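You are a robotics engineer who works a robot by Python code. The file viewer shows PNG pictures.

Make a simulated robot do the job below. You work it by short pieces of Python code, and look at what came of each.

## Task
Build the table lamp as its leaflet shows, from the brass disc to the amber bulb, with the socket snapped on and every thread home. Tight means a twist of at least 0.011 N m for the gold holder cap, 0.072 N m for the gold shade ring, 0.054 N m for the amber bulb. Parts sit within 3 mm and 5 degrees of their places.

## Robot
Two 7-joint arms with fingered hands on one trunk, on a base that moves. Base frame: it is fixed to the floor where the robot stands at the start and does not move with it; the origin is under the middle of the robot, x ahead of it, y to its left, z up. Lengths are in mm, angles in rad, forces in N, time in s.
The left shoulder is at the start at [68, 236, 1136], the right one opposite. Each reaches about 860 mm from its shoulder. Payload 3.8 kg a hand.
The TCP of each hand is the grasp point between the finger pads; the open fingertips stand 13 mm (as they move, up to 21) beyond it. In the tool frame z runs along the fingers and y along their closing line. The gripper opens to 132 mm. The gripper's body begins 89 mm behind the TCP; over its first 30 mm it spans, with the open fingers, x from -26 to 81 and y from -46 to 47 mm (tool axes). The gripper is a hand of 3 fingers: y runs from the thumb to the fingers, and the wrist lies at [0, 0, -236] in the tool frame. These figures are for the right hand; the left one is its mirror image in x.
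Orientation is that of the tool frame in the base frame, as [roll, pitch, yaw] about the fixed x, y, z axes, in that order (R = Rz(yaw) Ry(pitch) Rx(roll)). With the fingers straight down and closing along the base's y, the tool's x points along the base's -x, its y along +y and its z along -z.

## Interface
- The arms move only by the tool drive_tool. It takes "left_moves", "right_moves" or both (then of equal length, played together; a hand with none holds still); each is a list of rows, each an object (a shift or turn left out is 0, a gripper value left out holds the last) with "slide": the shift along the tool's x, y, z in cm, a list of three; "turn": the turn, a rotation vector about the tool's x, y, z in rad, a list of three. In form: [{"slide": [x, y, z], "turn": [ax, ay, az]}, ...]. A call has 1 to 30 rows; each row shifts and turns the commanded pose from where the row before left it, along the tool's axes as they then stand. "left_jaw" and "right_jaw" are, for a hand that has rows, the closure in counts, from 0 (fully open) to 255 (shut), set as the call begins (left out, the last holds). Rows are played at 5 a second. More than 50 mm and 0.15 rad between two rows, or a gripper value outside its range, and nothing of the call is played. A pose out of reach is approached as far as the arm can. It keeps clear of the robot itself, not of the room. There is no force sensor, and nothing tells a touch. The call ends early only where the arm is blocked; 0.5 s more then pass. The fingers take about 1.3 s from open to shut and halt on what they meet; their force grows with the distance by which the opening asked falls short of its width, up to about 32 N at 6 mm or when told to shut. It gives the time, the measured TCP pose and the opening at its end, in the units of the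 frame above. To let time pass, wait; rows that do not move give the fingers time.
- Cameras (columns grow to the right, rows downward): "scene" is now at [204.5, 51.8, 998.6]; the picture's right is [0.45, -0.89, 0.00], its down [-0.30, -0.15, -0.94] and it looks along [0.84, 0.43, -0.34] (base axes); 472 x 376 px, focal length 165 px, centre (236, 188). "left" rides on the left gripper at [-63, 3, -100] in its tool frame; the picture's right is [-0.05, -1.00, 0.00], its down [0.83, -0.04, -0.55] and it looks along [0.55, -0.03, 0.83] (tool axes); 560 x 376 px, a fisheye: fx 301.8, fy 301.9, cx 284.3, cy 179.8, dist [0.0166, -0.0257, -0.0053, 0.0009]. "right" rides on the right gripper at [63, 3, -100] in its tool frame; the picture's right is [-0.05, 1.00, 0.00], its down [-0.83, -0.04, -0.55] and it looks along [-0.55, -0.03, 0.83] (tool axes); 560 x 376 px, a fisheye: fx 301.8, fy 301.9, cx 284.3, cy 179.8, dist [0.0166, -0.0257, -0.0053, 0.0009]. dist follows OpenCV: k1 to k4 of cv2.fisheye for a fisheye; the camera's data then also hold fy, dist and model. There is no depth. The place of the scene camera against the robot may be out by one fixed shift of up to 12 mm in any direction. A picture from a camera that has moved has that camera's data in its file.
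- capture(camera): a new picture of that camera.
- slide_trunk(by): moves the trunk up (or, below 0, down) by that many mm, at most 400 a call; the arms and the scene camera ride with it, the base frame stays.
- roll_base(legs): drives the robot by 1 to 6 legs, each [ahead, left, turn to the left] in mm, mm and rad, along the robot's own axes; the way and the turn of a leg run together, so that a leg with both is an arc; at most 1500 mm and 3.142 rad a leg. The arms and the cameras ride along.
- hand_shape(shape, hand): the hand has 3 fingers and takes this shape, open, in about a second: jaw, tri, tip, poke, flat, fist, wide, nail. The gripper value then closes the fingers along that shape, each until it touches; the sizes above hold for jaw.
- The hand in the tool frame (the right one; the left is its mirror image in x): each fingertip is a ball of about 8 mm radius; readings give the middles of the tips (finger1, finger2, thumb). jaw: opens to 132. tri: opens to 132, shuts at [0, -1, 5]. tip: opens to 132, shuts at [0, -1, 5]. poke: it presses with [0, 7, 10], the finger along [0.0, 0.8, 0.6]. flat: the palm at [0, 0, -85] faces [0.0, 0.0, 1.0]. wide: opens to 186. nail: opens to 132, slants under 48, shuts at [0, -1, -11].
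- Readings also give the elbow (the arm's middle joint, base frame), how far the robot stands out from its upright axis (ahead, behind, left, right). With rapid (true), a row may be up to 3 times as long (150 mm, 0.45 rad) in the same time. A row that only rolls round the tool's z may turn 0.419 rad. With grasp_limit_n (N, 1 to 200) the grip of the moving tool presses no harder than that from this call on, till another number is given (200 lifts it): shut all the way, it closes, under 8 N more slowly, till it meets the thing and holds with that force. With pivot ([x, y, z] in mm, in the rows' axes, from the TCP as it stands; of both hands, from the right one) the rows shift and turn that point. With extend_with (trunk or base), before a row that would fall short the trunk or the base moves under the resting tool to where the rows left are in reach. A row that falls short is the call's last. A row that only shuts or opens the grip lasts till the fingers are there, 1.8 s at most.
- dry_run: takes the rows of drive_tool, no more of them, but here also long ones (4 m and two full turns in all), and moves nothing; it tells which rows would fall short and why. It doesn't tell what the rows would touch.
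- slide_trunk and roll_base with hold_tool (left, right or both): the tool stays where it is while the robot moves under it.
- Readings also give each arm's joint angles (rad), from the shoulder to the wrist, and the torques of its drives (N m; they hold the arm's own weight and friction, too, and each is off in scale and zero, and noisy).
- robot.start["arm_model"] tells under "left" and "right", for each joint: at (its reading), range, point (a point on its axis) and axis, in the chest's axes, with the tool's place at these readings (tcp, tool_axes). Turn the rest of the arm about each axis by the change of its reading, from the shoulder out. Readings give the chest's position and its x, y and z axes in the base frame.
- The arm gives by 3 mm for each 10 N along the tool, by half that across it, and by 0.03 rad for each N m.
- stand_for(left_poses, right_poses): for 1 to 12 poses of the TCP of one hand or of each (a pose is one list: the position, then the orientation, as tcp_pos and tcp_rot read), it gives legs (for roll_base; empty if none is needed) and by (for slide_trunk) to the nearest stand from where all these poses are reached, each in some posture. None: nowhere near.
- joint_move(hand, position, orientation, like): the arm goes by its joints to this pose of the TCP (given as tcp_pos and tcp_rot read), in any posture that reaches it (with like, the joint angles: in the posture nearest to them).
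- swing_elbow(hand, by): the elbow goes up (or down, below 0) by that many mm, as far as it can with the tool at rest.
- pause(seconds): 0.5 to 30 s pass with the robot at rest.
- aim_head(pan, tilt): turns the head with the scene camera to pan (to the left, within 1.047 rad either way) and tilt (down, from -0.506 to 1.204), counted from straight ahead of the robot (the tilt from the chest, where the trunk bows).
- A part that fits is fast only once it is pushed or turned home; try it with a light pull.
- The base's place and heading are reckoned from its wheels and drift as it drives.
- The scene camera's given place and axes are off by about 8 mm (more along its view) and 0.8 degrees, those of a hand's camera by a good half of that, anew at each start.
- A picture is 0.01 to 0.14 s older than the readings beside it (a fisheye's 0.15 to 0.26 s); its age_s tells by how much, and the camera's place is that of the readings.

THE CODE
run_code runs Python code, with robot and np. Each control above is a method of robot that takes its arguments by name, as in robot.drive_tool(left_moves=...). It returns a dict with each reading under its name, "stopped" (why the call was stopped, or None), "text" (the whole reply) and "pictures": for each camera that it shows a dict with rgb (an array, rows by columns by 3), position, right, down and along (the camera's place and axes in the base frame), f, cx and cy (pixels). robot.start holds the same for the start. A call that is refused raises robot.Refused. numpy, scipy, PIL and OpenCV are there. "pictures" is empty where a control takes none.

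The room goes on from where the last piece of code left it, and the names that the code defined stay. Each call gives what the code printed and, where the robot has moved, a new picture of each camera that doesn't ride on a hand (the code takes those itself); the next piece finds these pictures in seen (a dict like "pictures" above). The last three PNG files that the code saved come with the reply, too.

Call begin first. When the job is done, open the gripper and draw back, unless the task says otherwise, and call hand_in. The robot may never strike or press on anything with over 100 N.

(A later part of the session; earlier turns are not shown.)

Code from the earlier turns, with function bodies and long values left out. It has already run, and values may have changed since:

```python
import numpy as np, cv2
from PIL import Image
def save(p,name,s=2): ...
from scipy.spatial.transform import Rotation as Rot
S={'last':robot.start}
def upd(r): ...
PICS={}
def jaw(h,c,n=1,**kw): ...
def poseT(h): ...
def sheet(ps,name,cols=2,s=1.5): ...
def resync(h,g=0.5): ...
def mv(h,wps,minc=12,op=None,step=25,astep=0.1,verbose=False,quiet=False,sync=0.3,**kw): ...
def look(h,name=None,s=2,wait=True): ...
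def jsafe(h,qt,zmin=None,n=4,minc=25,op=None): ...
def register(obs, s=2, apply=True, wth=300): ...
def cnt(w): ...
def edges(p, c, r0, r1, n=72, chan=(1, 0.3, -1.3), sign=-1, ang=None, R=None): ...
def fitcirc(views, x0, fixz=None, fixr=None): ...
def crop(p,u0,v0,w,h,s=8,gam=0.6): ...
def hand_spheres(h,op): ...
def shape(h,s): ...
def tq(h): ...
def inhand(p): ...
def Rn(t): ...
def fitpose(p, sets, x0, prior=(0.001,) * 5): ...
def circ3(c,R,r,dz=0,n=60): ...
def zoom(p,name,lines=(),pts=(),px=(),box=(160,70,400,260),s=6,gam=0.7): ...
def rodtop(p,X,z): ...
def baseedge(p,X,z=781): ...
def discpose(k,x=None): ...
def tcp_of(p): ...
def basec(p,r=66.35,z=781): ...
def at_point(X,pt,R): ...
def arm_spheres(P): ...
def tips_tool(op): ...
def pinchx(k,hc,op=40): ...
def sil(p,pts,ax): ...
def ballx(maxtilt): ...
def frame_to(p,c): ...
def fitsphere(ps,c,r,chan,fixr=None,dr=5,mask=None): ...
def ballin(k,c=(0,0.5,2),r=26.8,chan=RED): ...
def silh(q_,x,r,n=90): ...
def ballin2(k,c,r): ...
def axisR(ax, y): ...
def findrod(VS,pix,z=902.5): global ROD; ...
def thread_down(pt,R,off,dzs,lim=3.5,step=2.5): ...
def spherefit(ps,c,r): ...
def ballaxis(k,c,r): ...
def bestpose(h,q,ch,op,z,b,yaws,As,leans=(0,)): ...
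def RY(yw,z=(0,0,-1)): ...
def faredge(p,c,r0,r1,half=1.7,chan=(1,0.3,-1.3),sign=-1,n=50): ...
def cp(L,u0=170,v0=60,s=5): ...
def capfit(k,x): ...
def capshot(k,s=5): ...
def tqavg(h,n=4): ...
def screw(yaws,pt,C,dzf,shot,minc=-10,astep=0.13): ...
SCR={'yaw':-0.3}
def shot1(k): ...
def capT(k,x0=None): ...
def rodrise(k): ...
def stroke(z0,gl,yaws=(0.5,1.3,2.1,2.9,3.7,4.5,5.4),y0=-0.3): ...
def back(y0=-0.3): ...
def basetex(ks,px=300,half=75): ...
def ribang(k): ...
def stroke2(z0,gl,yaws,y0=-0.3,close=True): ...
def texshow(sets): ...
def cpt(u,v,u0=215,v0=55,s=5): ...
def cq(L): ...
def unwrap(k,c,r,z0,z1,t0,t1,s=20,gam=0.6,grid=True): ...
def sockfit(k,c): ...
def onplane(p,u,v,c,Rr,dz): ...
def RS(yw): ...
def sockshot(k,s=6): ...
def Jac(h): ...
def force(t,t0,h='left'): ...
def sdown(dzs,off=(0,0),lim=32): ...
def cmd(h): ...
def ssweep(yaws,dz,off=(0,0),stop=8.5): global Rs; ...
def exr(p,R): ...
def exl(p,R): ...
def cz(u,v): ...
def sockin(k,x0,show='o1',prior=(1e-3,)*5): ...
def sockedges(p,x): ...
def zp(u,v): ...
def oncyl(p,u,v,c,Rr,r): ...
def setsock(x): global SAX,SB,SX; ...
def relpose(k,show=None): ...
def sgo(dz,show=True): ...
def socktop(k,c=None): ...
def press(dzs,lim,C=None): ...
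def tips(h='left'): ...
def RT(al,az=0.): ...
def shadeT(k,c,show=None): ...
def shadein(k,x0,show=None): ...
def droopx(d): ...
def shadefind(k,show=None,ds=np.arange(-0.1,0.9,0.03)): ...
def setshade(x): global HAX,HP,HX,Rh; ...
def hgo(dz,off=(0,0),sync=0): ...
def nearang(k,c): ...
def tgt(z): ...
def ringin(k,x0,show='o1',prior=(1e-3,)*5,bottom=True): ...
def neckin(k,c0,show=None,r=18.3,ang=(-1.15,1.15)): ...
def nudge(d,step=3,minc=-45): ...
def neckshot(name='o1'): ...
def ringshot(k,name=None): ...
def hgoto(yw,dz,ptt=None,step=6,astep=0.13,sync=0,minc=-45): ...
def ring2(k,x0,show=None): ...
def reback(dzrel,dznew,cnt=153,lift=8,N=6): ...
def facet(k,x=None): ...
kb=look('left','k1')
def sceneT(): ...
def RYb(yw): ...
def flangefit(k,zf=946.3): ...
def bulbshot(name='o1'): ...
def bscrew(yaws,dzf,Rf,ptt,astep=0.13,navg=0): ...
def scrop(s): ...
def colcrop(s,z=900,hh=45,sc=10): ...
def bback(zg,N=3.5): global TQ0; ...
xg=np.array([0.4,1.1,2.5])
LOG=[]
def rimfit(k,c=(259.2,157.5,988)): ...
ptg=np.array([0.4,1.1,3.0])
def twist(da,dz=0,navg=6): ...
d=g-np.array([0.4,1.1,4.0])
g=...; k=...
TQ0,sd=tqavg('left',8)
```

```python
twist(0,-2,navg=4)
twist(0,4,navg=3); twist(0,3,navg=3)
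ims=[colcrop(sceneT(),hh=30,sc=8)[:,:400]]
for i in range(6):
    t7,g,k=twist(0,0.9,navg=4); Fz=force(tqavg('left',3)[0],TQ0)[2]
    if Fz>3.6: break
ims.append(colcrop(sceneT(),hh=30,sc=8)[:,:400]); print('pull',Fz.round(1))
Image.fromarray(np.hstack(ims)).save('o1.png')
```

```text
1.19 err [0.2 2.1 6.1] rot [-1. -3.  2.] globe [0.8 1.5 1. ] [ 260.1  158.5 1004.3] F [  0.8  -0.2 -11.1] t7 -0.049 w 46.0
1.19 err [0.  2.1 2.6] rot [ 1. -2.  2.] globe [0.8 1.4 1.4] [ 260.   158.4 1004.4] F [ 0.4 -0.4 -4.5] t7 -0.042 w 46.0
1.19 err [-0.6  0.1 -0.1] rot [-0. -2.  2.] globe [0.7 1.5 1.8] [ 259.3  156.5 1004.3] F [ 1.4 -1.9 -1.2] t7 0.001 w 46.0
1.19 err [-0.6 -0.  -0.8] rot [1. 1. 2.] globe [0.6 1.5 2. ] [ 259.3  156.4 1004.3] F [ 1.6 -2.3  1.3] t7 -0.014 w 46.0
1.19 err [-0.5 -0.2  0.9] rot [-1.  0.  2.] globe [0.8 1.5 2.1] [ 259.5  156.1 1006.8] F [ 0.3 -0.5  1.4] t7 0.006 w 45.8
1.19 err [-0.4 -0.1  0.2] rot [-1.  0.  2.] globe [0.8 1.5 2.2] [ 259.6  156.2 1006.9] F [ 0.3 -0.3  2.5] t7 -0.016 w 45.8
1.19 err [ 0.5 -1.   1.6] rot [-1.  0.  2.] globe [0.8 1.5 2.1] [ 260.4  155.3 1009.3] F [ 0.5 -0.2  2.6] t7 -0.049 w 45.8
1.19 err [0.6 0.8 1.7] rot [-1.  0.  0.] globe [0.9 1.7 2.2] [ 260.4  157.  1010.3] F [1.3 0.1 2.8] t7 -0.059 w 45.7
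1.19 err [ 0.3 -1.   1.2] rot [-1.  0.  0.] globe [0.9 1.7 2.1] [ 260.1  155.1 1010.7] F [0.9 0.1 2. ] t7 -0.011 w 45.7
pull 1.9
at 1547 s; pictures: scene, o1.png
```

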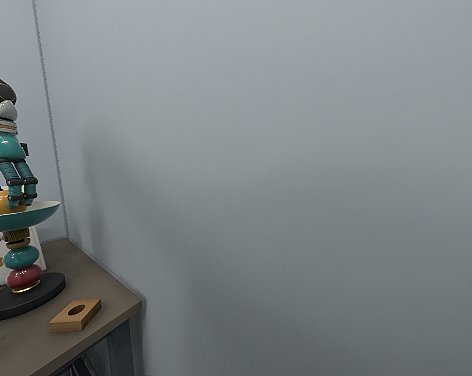

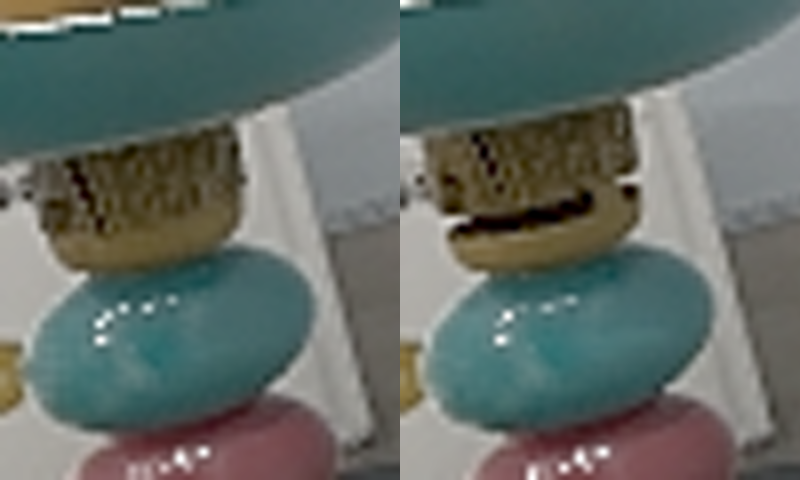

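```python
for dz in (-2,-2,-1.5,-1,-1,-1):
    t7,g,k=twist(0,dz,navg=3)
Image.fromarray(colcrop(sceneT(),hh=30,sc=8)[:,:400]).save('o1.png')
import os,glob
fs=sorted(glob.glob('*.png'),key=os.path.getmtime); print(fs)
names=[n for n in PICS]
th=[]
for n in names:
    im=cv2.resize(np.ascontiguousarray(PICS[n]['rgb']),(200,134)); cv2.putText(im,n,(3,16),0,0.6,(255,255,0),2); th.append(im)
sheet(th,'o2',9,1)
```

```text
1.19 err [ 0.6 -0.1  0.1] rot [-1.  0.  0.] globe [0.8 1.7 2.1] [ 260.4  156.1 1007.6] F [0.6 0.2 1.5] t7 -0.025 w 45.7
1.19 err [ 0.2  0.3 -0.7] rot [-0. -2.  0.] globe [0.9 1.7 2.1] [ 260.   156.5 1004.8] F [0.4 0.2 1.5] t7 -0.035 w 45.7
1.19 err [-0.1  0.9  0.3] rot [-0. -2.  0.] globe [0.9 1.8 1.9] [ 259.5  157.  1004.5] F [ 1.4  0.5 -0.2] t7 0.018 w 45.8
1.19 err [-0.   0.5  1.3] rot [-0. -2.  0.] globe [0.7 1.8 2. ] [ 259.6  156.8 1004.4] F [ 2.5 -1.2 -0.3] t7 -0.009 w 45.8
1.19 err [-0.3  0.6  2.1] rot [ 0. -0.  3.] globe [0.9 1.7 1.7] [ 259.4  156.8 1004.5] F [ 0.9 -0.4 -2.6] t7 -0.005 w 45.8
1.19 err [-0.1 -0.8  1.5] rot [-4. -2.  3.] globe [0.9 1.7 1.3] [ 259.7  155.4 1003.3] F [ 0.6  0.3 -5.1] t7 -0.012 w 45.8
['left.png', 'right.png', 'scene.png', 'h0.png', 'h1.png', 'h2.png', 'r0.png', 'l0.png', 'l1.png', 'l2.png', 'l3.png', 'l4.png', 'l5.png', 'l6.png', 'r1.png', 'r2.png', 'r3.png', 'r4.png', 'l7.png', 'l8.png', 'r5.png', 'r6.png', 'r7.png', 'b0.png', 'shapes.png', 'shapes2.png', 'g0.png', 'g1.png', 'l9.png', 'l10.png', 'c0.png', 'c1.png', 'k0.png', 'k2.png', 'k3.png', 'k4.png', 'k5.png', 'k6.png', 'k7.png', 'k9.png', 'k10.png', 'k8.png', 'k11.png', 's1.png', 'r8.png', 'k12.png', 'k13.png', 'kc.png', 'k14.png', 'ka.png', 'hip.png', 'k15.png', 'kb.png', 'k16.png', 'k17.png', 's2.png', 'm0.png', 'm1.png', 'm2.png', 'm3.png', 'm4.png', 'm5.png',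 'ru0.png', 'ru1.png', 'ru2.png', 'm6.png', 'm7.png', 'm8.png', 'm9.png', 'm10.png', 'm11.png', 'm12.png', 'm13.png', 'n0.png', 'n1.png', 'n2.png', 'n3.png', 'n4.png', 'n5.png', 'n6.png', 'n7.png', 'p0.png', 'p1.png', 'p2.png', 'p3.png', 'p4.png', 'b1.png', 'b2.png', 'b4.png', 'o3.png', 'tmp.png', 'o2.png', 'k1.png', 'o1.png']
at 1561 s; pictures: scene, o1.png, o2.png
```

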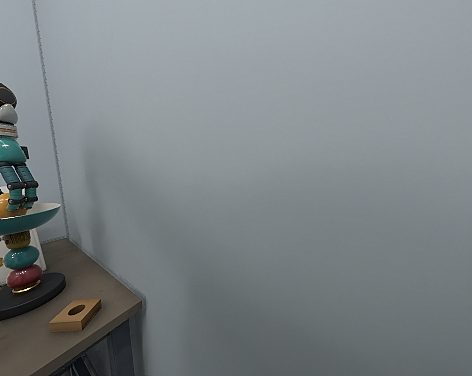

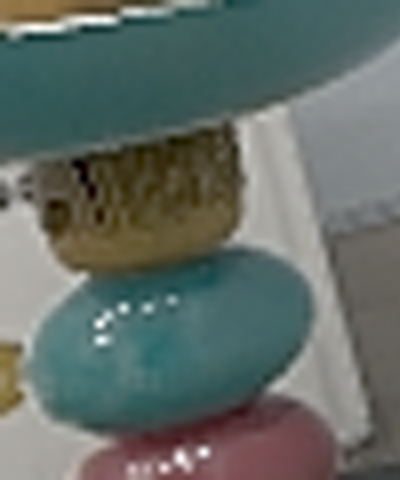

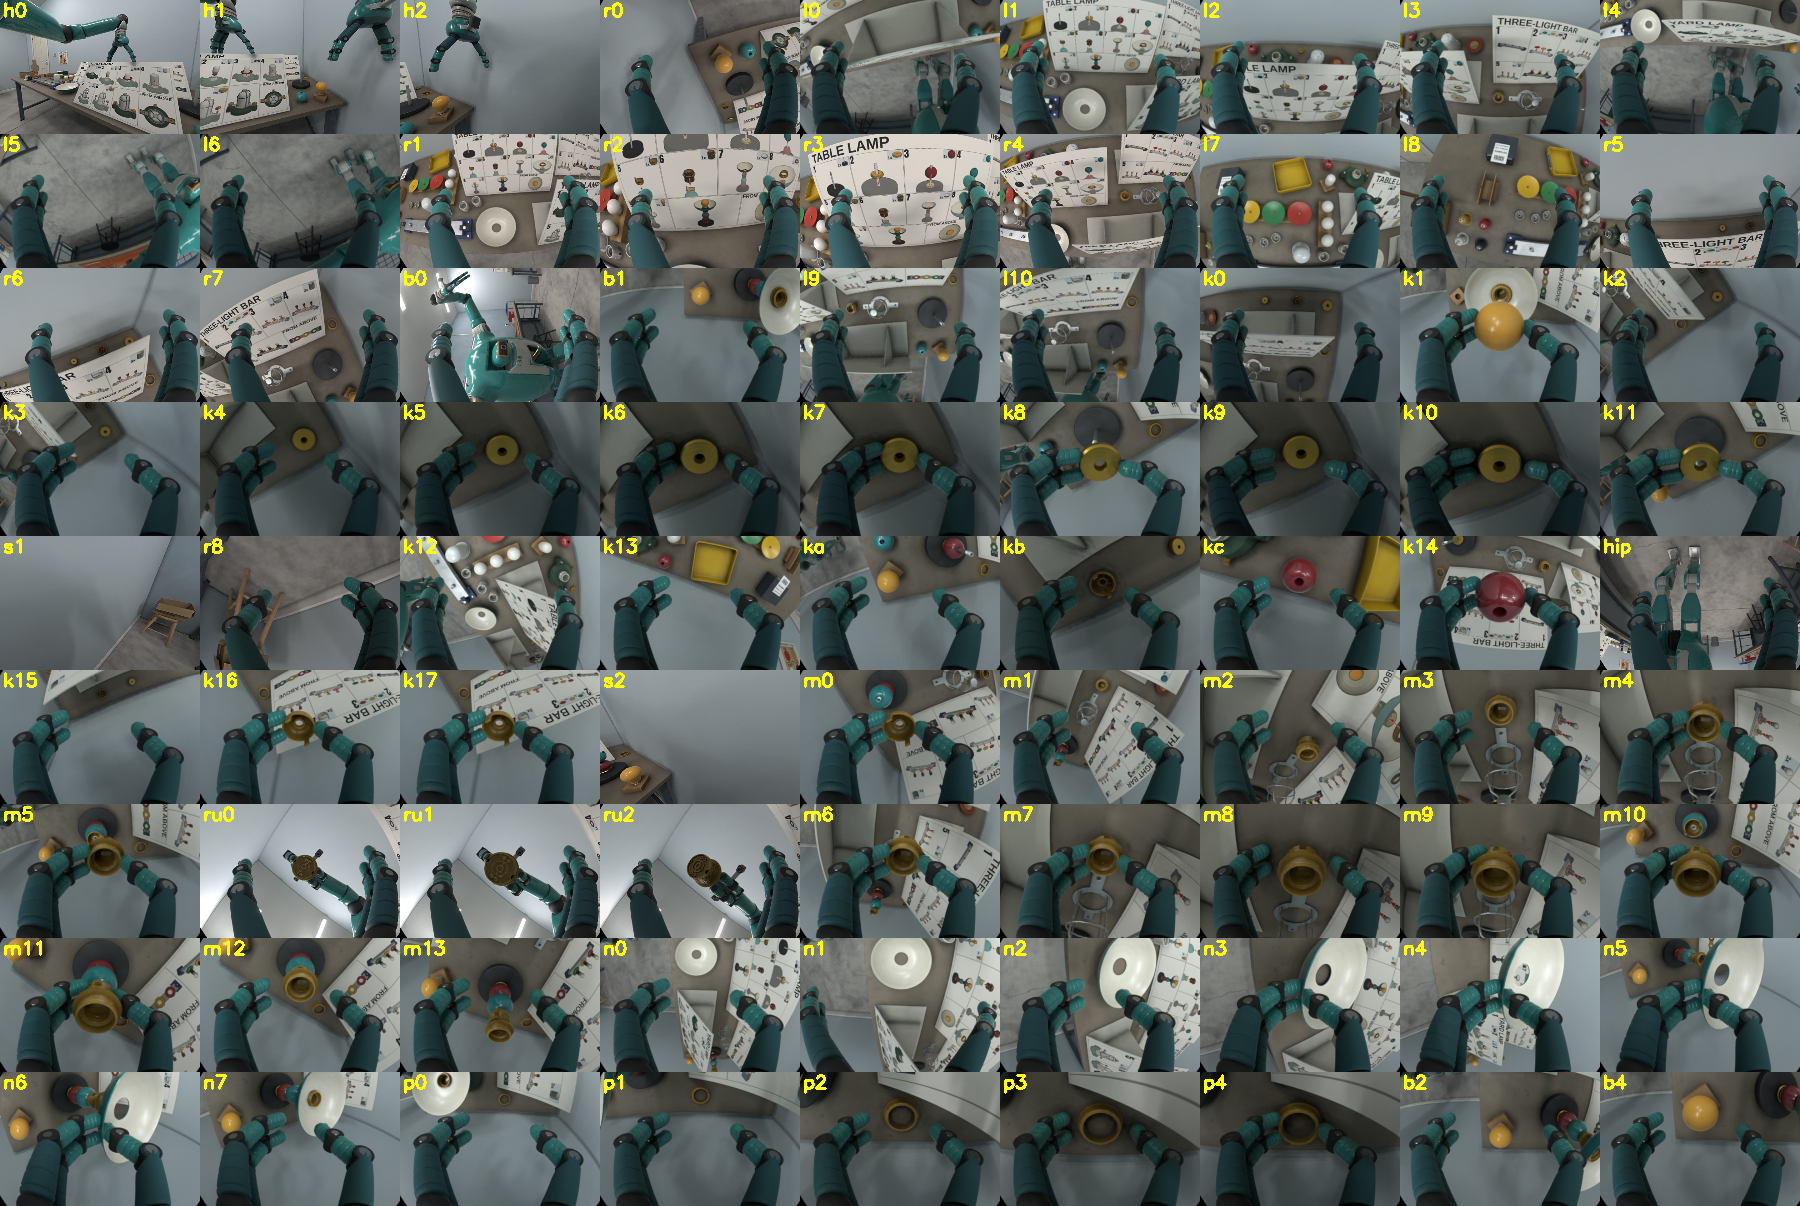

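```python
def cz_(n,box,s,g=0.7):
    im=PICS[n]['rgb'][box[1]:box[3],box[0]:box[2]]
    return cv2.resize(np.clip(255*(im/255.)**g,0,255).astype(np.uint8),None,fx=s,fy=s,interpolation=cv2.INTER_CUBIC)
Image.fromarray(cz_('r2',(40,30,480,330),3.5,1.0)).save('o1.png')
Image.fromarray(np.hstack([cz_('ru1',(220,100,380,260),5,0.55),cz_('ru2',(215,105,375,265),5,0.55)])).save('o2.png')
Image.fromarray(np.hstack([cz_('k16',(215,95,345,235),6,0.6),cz_('m10',(200,0,330,140),6,0.6)])).save('o3.png')
```

```text
at 1561 s; pictures: o1.png, o2.png, o3.png
```

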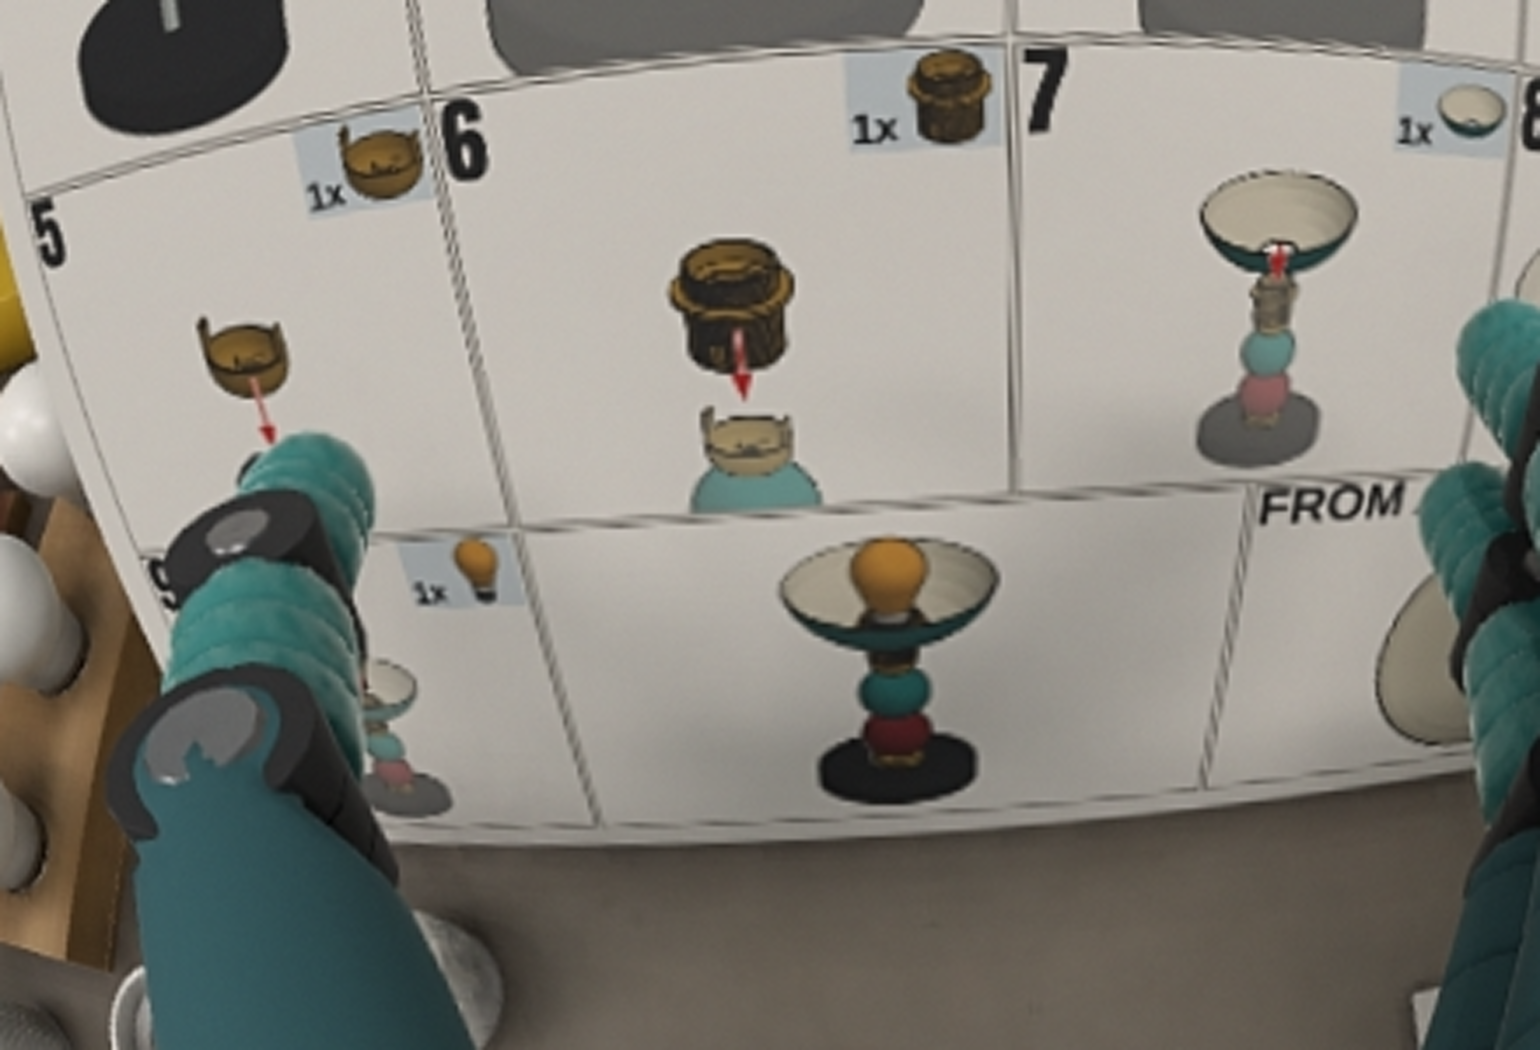

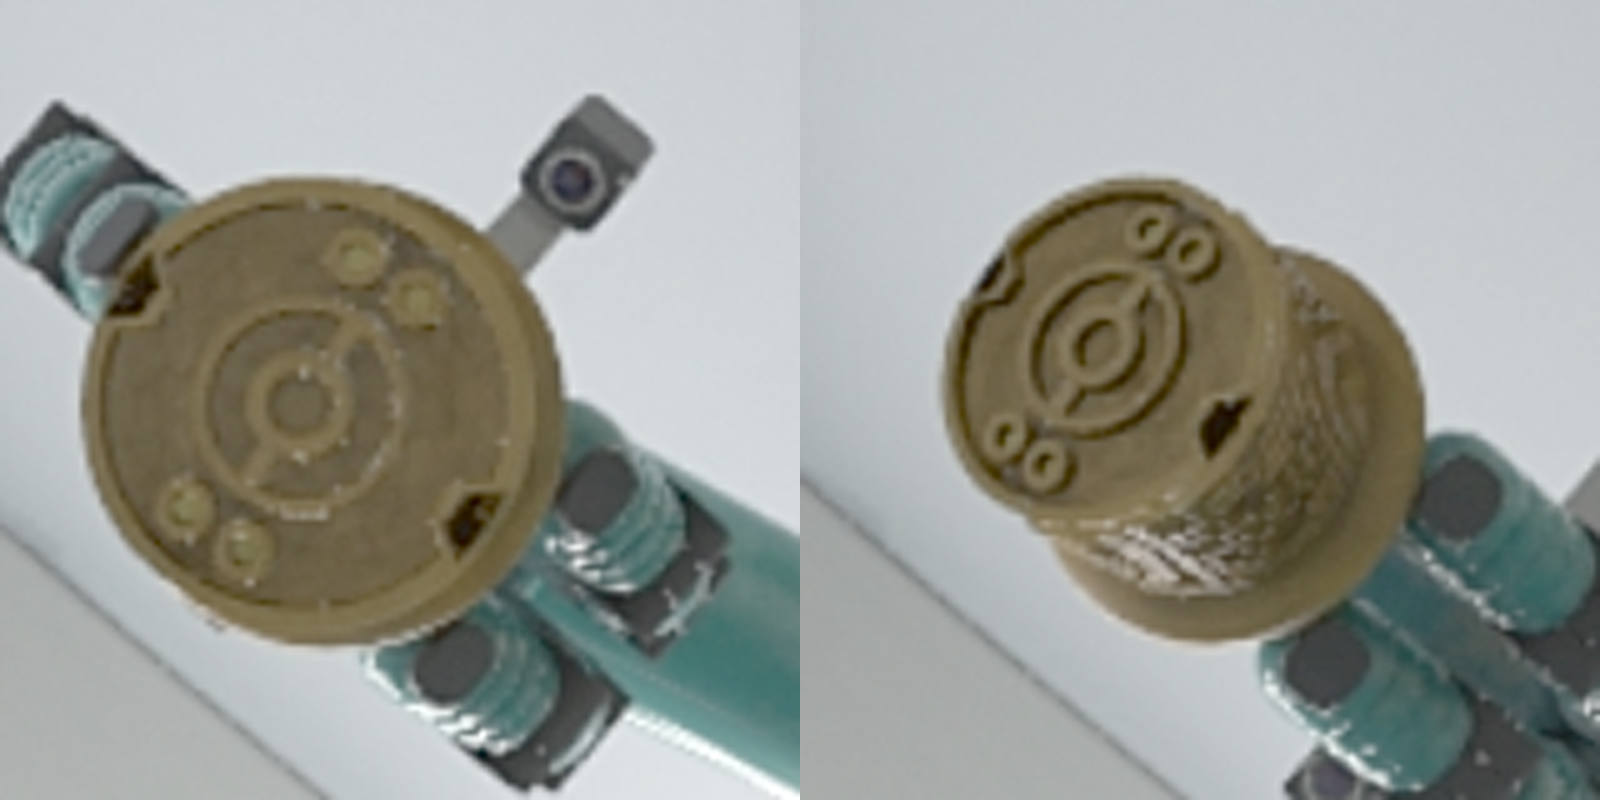

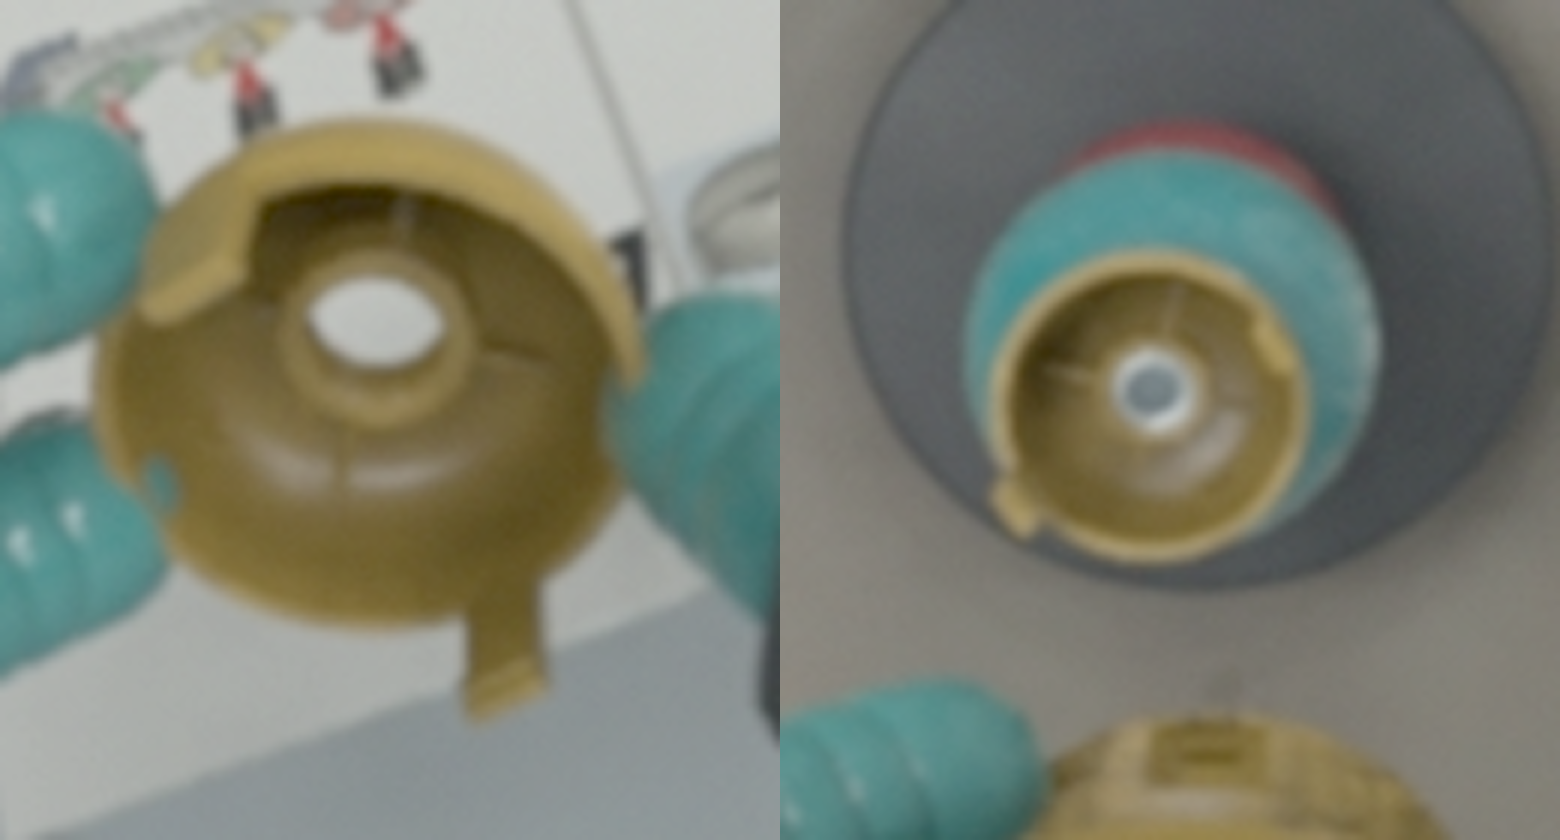

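```python
ims=[]
for dz in (2,1,1,1,1,1):
    t7,g,k=twist(0,dz,navg=5); Fz=force(tqavg('left',3)[0],TQ0)[2]; ims.append(colcrop(sceneT(),hh=24,sc=7)[:,:300])
    if Fz>5: break
Image.fromarray(np.hstack(ims)).save('o1.png')
```

```text
1.19 err [-0.1 -0.6 -0.2] rot [-2. -1.  3.] globe [0.9 1.7 1.6] [ 259.7  155.5 1003.3] F [ 0.3  0.6 -3. ] t7 -0.033 w 45.8
1.19 err [-0.3 -0.7 -1. ] rot [ 0. -0.  3.] globe [0.9 1.6 1.7] [ 259.6  155.5 1003.4] F [ 0.1  0.4 -0.2] t7 -0.017 w 45.8
1.19 err [-0.1  0.9 -0.5] rot [ 0. -0.  3.] globe [0.9 1.6 2. ] [ 259.8  157.  1004.6] F [0.3 0.1 2.6] t7 -0.029 w 45.8
1.19 err [-0.2  0.4 -1. ] rot [ 0. -0.  1.] globe [0.8 1.6 2.6] [ 259.6  156.6 1004.5] F [ 1.3 -0.4  7. ] t7 -0.069 w 45.9
at 1581 s; pictures: scene, o1.png
```

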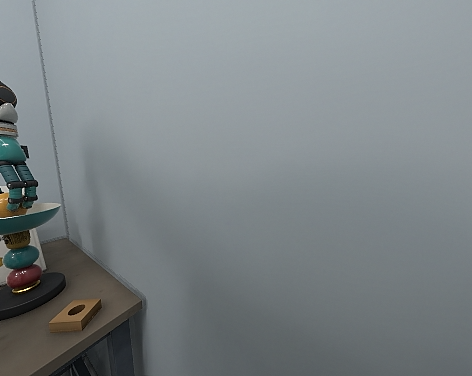

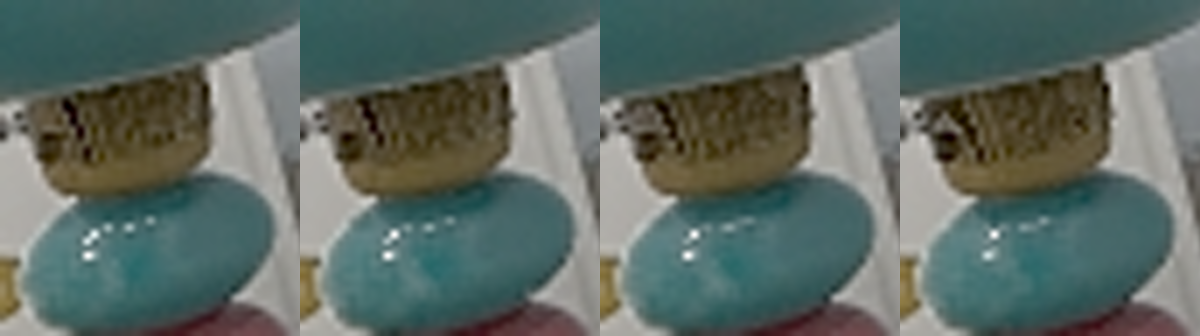

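```python
def shift(d,navg=5):
    p0,R0=cmd('left'); mv('left',[(p0+np.array(d,float),R0)],step=1.0,minc=-10,sync=0,quiet=True)
    t=tqavg('left',navg)[0]; k=look('left'); g,_=ballin2(k,xg,27.45); P,Rm=poseT('left'); F=force(t,TQ0); s=sceneT()
    print('cmd',cmd('left')[0].round(1),'err',(P-cmd('left')[0]).round(1),'globe',g.round(1),(P+Rm@g).round(1),'F',F[:3].round(1),'t7',(t[6]-TQ0[6]).round(3),'fl',flangefit(k)[0][:2].round(1))
    IM.append(colcrop(s,z=930,hh=40,sc=4)[:,:280]); return F
IM=[]
shift([0,0,-1.2])
for d in ([0.6,0.6,0],[0.6,0.6,0],[-1.2,-1.2,0],[-0.6,-0.6,0],[-0.6,-0.6,0],[1.2,1.2,0]):
    F=shift(d)
sheet(IM,'o1',4,1.5)
```

```text
cmd [ 261.   157.6 1006.9] err [-0.2  0.4 -0.1] globe [0.8 1.6 2.3] [ 259.7  156.6 1004.5] F [ 1.4 -0.4  3.5] t7 -0.029 fl [258.6 156.8]
cmd [ 261.6  158.2 1006.9] err [-0.5 -0.1 -0.1] globe [0.8 1.7 2.3] [ 259.8  156.6 1004.5] F [3.  0.4 3.3] t7 -0.095 fl [258.6 156.8]
cmd [ 262.2  158.8 1006.9] err [ 1.3 -0.5 -0.2] globe [0.9 1.5 2.1] [ 262.4  156.9 1004.6] F [1.8 0.6 1.9] t7 -0.001 fl [260.8 156. ]
cmd [ 261.   157.6 1006.9] err [ 0.4  0.7 -0.3] globe [0.9 1.4 2.2] [ 260.4  156.9 1004.4] F [ 0.1 -0.5  2. ] t7 -0.045 fl [260.  156.3]
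cmd [ 260.4  157.  1006.9] err [-0.5  0.6 -1.6] globe [0.9 1.4 2.2] [ 259.   156.2 1003.1] F [-0.1 -0.2  2. ] t7 -0.021 fl [258.5 155.9]
cmd [ 259.8  156.4 1006.9] err [-0.5  1.4 -0.9] globe [0.9 1.4 2.2] [ 258.3  156.4 1003.8] F [-0.2 -0.4  2. ] t7 -0.051 fl [258.2 156.6]
cmd [ 261.   157.6 1006.9] err [ 0.4 -1.9 -1.1] globe [1.  1.4 2.1] [ 260.5  154.2 1003.7] F [ 0.7 -0.1  1.9] t7 -0.031 fl [259.9 155.1]
at 1606 s; pictures: scene, o1.png
```

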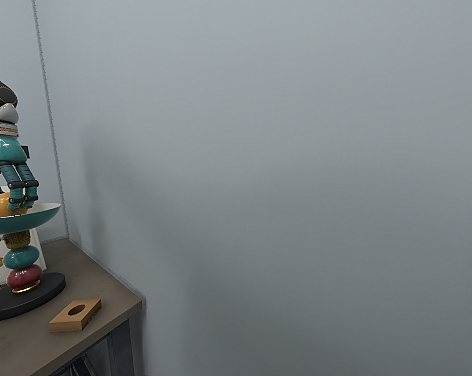

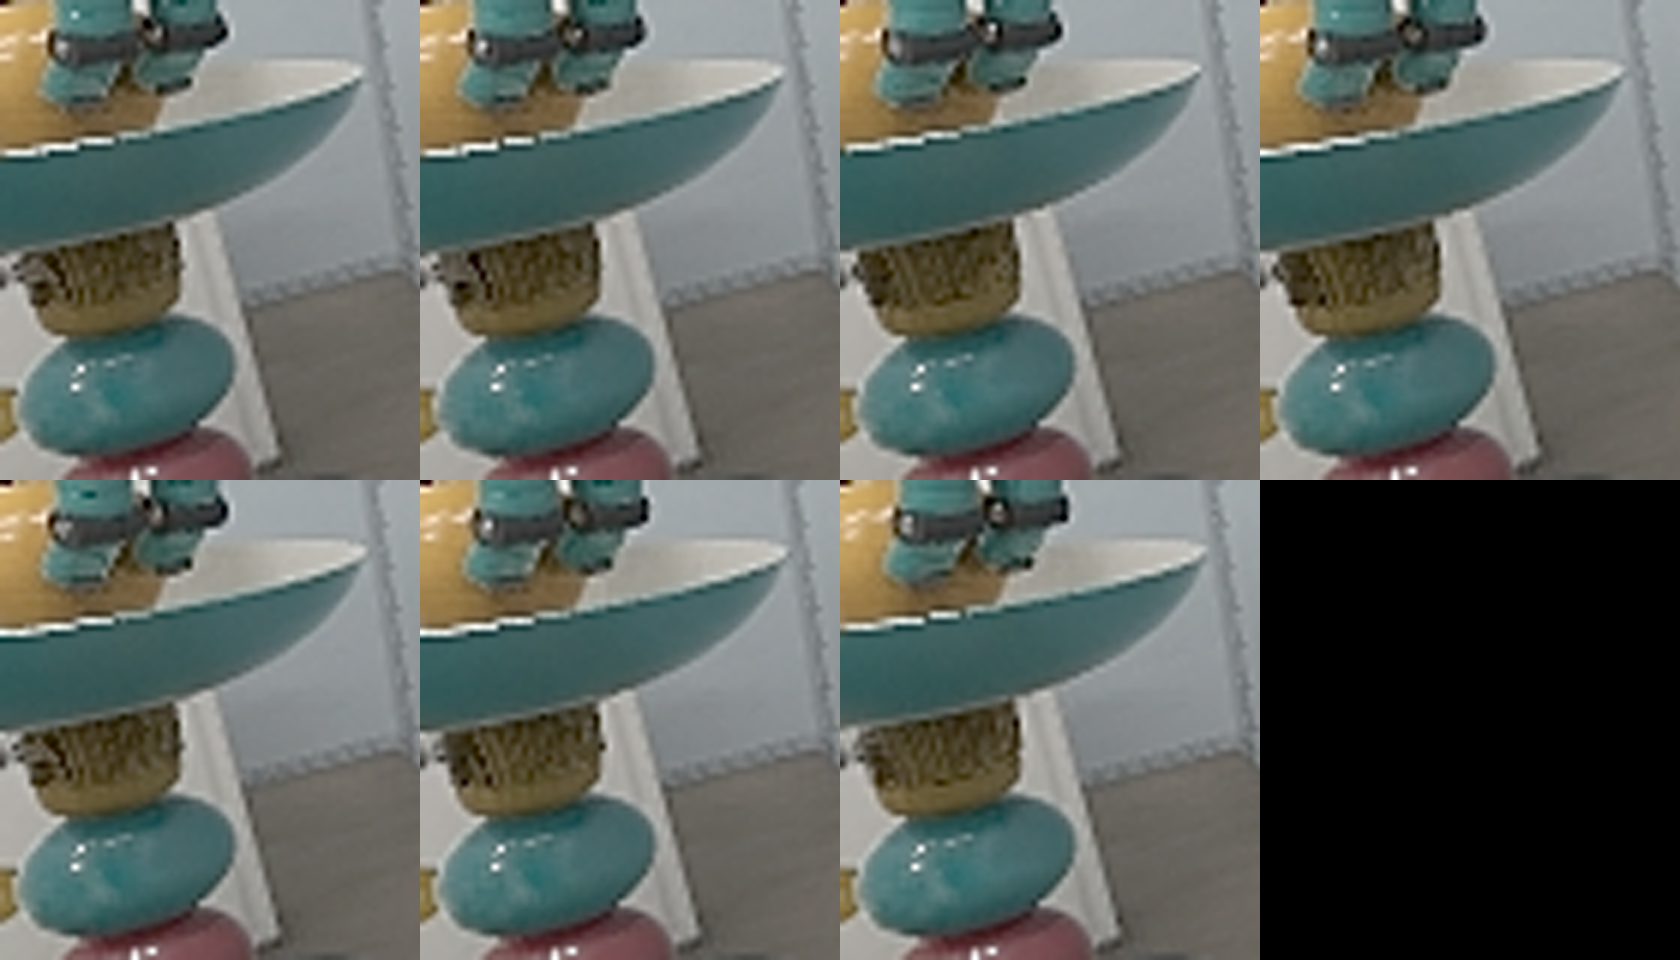

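```python
IM=[]
shift([-0.6,-0.1,0],navg=3)
shift([0,0,-1.5],navg=3)
shift([0,0,-1.5],navg=3)
shift([0,0,-1.5],navg=3)
jaw('left',125,2,grasp_limit_n=12); print(S['last']['left_grip_width'])
resync('left',0.6); k=look('left','k1'); g,_=ballin2(k,xg,27.45); P,Rm=tcp_of(k); print(g.round(1),(P+Rm@g).round(1),flangefit(k)[0].round(1),rimfit(k))
sheet(IM,'o1',4,1.5)
```

```text
cmd [ 260.4  157.5 1006.9] err [ 0.4 -2.3 -0.8] globe [1.  1.4 2.1] [ 259.9  153.7 1004. ] F [-0.2 -0.3  2.3] t7 -0.062 fl [258.9 154.9]
cmd [ 260.4  157.5 1005.4] err [-0.2  0.3  0.6] globe [1.  1.4 2. ] [ 259.3  156.4 1004. ] F [-0.8 -0.5  1.4] t7 -0.029 fl [258.5 155.9]
cmd [ 260.4  157.5 1003.9] err [-1.7 -1.7  2.2] globe [1.  1.4 1.7] [ 257.8  154.4 1004.4] F [ 0.1 -0.7 -2. ] t7 -0.022 fl [257.8 155. ]
cmd [ 260.4  157.5 1002.4] err [-1.8 -1.6  3.5] globe [0.9 1.4 1.6] [ 257.7  154.5 1004.3] F [-0.2 -0.8 -3.6] t7 -0.015 fl [258.3 155.3]
66.9
[ 0.5  2.3 -0.4] [ 259.1  156.4 1004.6] [259.1 156.2 946.3] (array([260.24 , 158.807, 989.536,  -0.002,   0.022]), np.float64(0.37))
at 1618 s; pictures: scene, k1.png, o1.png
```

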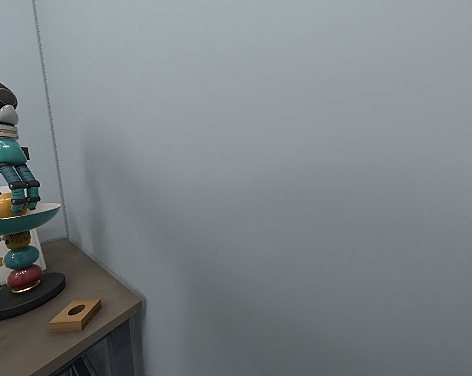

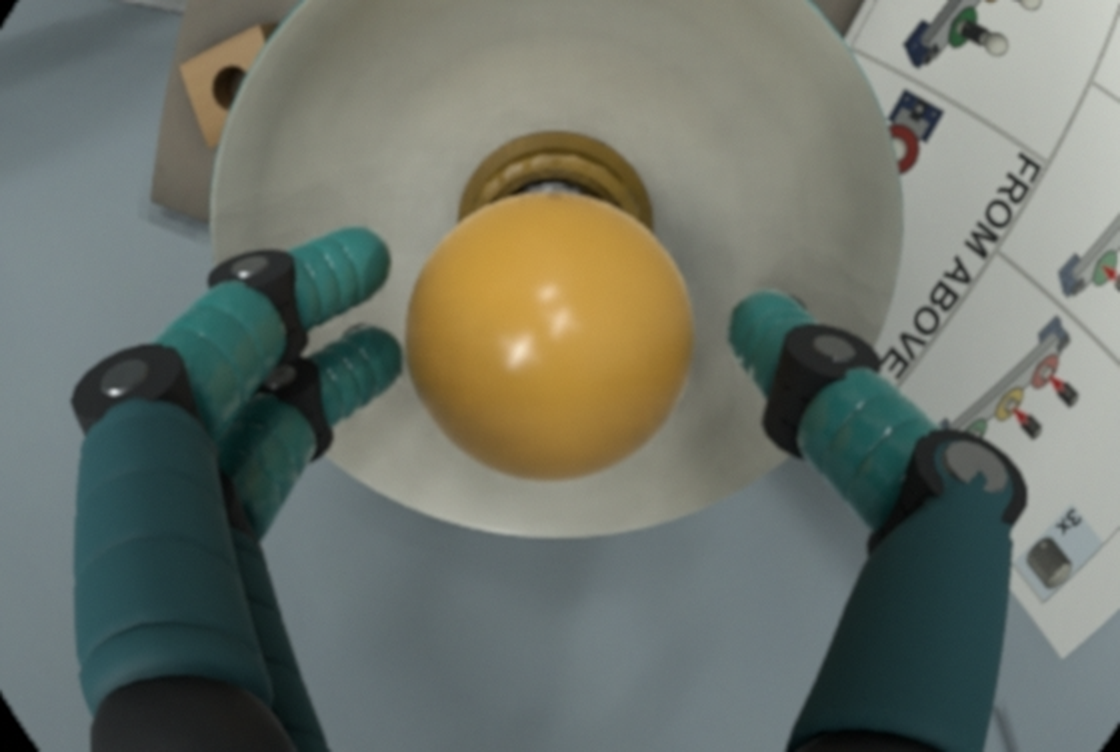

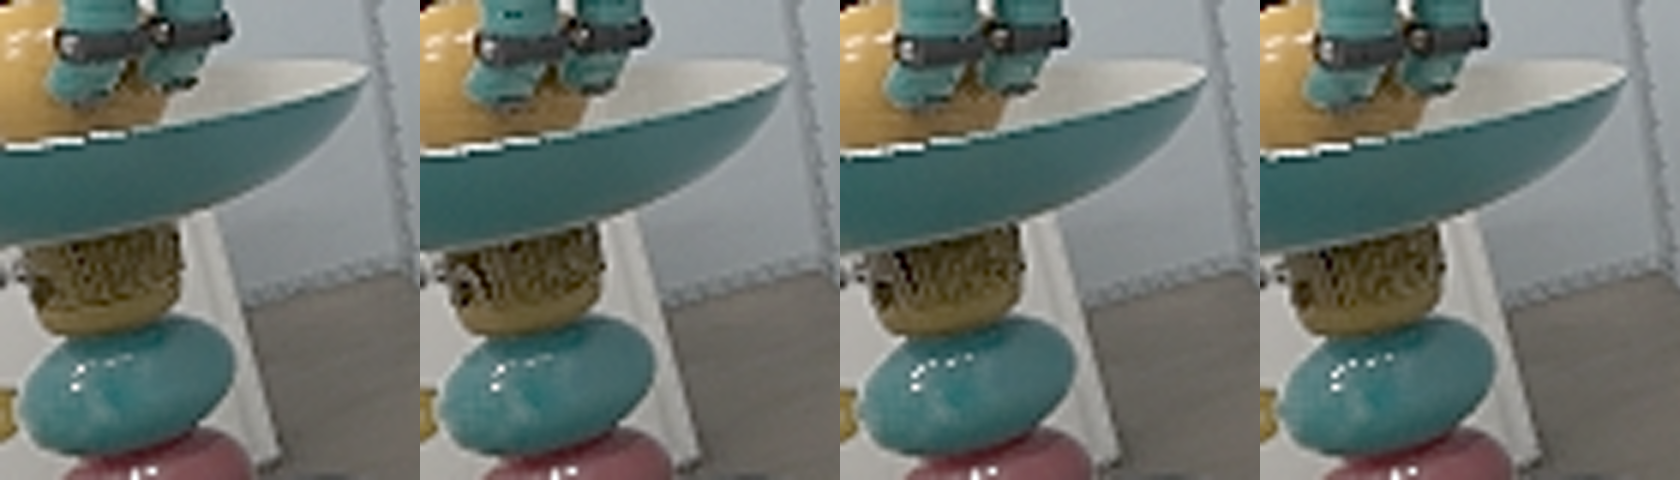

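```python
C=np.array([259.2,156.6,955.3]); Rq=RY(1.19); ptq=np.array([0.2,1.4,0.])
mv('left',[(at_point([C[0],C[1],980],ptq,Rq),Rq)],step=4,minc=-45,sync=0.6)
jaw('left',160,2,grasp_limit_n=3); print(S['last']['left_grip_width'])
mv('left',[(at_point([C[0],C[1],971],ptq,Rq),Rq)],step=3,minc=-45,sync=0.5)
k=look('left','k1'); P,Rm=tcp_of(k); g,e=ballin2(k,Rm.T@(np.array([C[0],C[1],1004.4])-P),27.45); print(g.round(1),(P+Rm@g).round(1),P.round(1))
Image.fromarray(colcrop(sceneT(),z=960,hh=55,sc=7)).save('o1.png')
```

```text
left at [259.  157.7 981.3] err [-1.4  0.4  1.3] [-1. -1.  2.] w 66.9 q [ 0.65  2.15 -1.26  1.38 -0.84  1.12  1.31] dq 0.01 {'tip-shadel': -22, 'fin-shadel': -13} 
49.8
left at [263.1 159.  970. ] err [ 2.6  1.7 -1. ] [ 0. -1. -7.] w 49.8 q [ 0.64  2.13 -1.27  1.38 -0.83  1.1   1.29] dq 0.02 {'tip-shadel': -28, 'fin-shadel': -24} 
[  0.5   3.7 -33.9] [ 259.1  156.  1004. ] [262.4 157.8 970.1]
at 1623 s; pictures: scene, k1.png, o1.png
```

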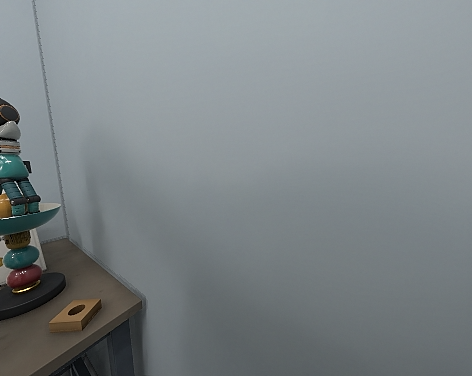

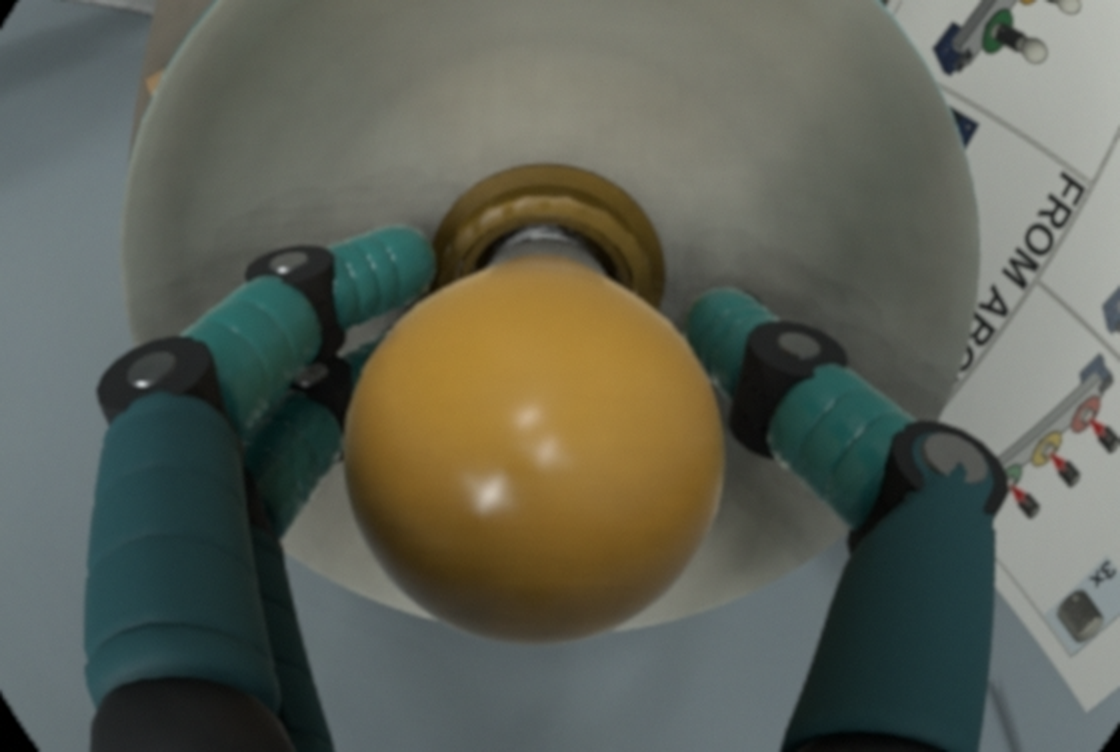

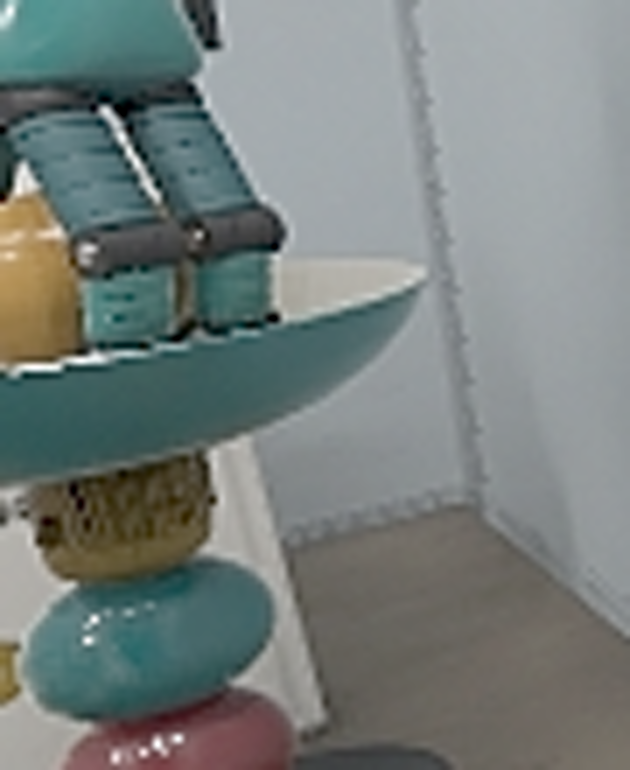

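```python
def gpos():
    k=look('left'); P,Rm=tcp_of(k); g,e=ballin2(k,Rm.T@(np.array([C[0],C[1],1004.4])-P),27.45); return k,g
for i in range(3):
    k,g=gpos(); d=np.array([g[0]-0.3,g[1]-1.4,0]); print(g.round(1))
    if np.abs(d).max()<0.7: break
    nudge(d,step=1.5)
jaw('left',178,2,grasp_limit_n=200); print(S['last']['left_grip_width'],tips())
k,g=gpos(); print(g.round(1)); save(k,'k1.png',2)
TQ0=tqavg('left',6)[0]
```

```text
[  0.5   3.7 -33.7]
[ -0.1   1.2 -33.7]
40.1 {'left_fingertips': [[-12.5, 27.6, 5.2], [12.0, 27.2, 4.6], [0.0, -30.1, 4.5]]}
[ -0.3   0.2 -34.2]
at 1629 s; pictures: scene, k1.png
```

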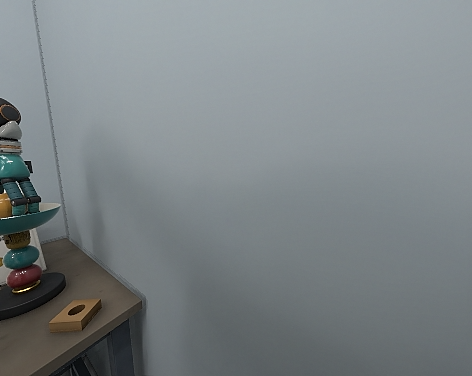

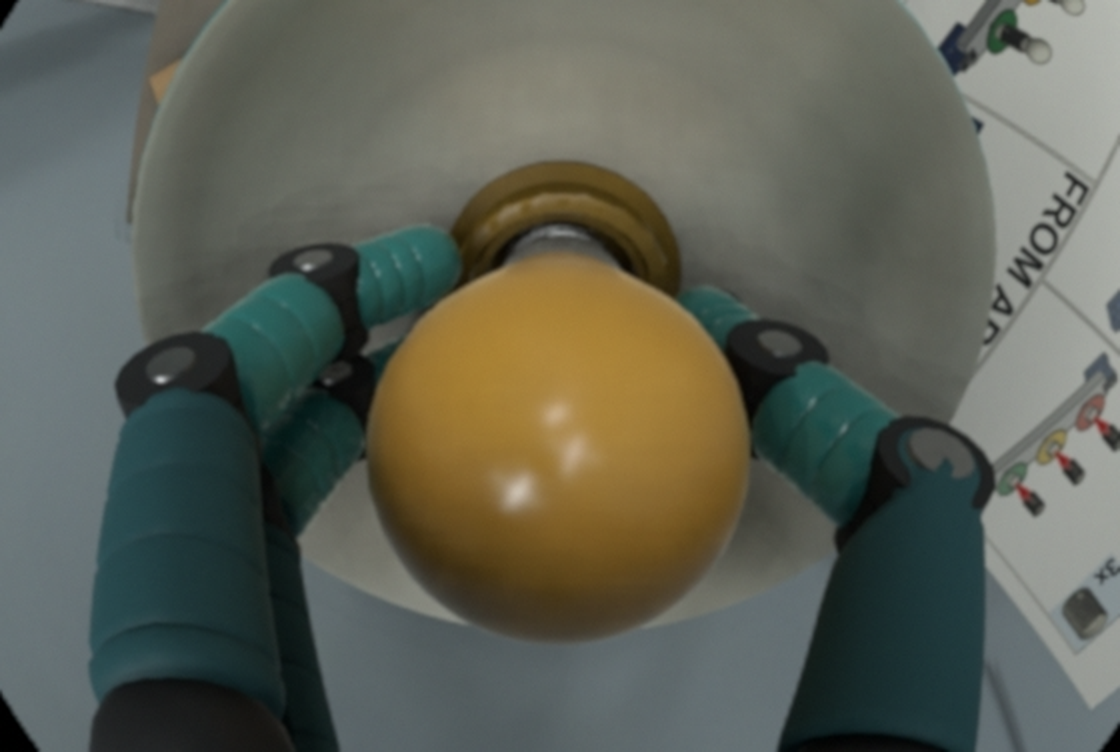

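```python
nudge([-0.3,-0.6,1.5],step=1.5)
jaw('left',190,2,grasp_limit_n=200); print(S['last']['left_grip_width'],tips())
def push(d,navg=3):
    p0,R0=cmd('left'); mv('left',[(p0+np.array(d,float),R0)],step=1.5,minc=-70,sync=0,quiet=True)
    t=tqavg('left',navg)[0]; k,g=gpos(); P,Rm=poseT('left'); F=force(t,TQ0)
    print('cmd',cmd('left')[0].round(1),'err',(P-cmd('left')[0]).round(1),'rot',(1000*Rot.from_matrix(Rm@R0.T).as_rotvec()).round(),'globe',g.round(1),(P+Rm@g).round(1),'F',F.round(1)[:3],'t7',(t[6]-TQ0[6]).round(2),'w',S['last']['left_grip_width'])
    return F,k
for dz in (0,-2,-2,-2,-2):
    F,k=push([0,0,dz])
    if F[2]<-9: break
print(tips()); save(k,'k1.png',2)
```

```text
32.8 {'left_fingertips': [[-12.1, 24.8, 6.6], [12.0, 25.6, 5.8], [0.7, -26.7, 4.8]]}
cmd [260.1 157.6 969. ] err [-1.6 -0.6  0.4] rot [ 0. -0. -3.] globe [  0.7   0.1 -35. ] [ 258.7  156.3 1004.4] F [-0.3 -0.1 -0.2] t7 -0.0 w 31.3
cmd [260.1 157.6 967. ] err [-1.7 -1.8  0.8] rot [-2.  1. -3.] globe [  0.8  -0.1 -35.6] [ 258.8  155.2 1003.4] F [-0.3 -0.3 -1.9] t7 -0.01 w 31.2
cmd [260.1 157.6 965. ] err [-1.4 -1.7  2.4] rot [-1. -1. -3.] globe [  0.8  -0.2 -36.1] [ 259.1  155.3 1003.5] F [-0.1 -0.2 -5.4] t7 -0.03 w 32.1
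cmd [260.1 157.6 963. ] err [-1.8 -0.7  4.5] rot [-5. -2. -3.] globe [  0.9  -0.1 -36.4] [ 258.6  156.3 1003.9] F [ 0.  -0.4 -8.8] t7 0.0 w 32.8
cmd [260.1 157.6 961. ] err [-1.6 -0.9  6.3] rot [-5. -2. -3.] globe [  0.8  -0.1 -36.7] [ 258.8  156.2 1004. ] F [  1.3  -2.3 -12.6] t7 0.0 w 33.0
{'left_fingertips': [[-12.3, 22.7, 4.7], [11.9, 22.7, 4.6], [-0.3, -23.2, 3.1]]}
at 1643 s; pictures: scene, k1.png
```

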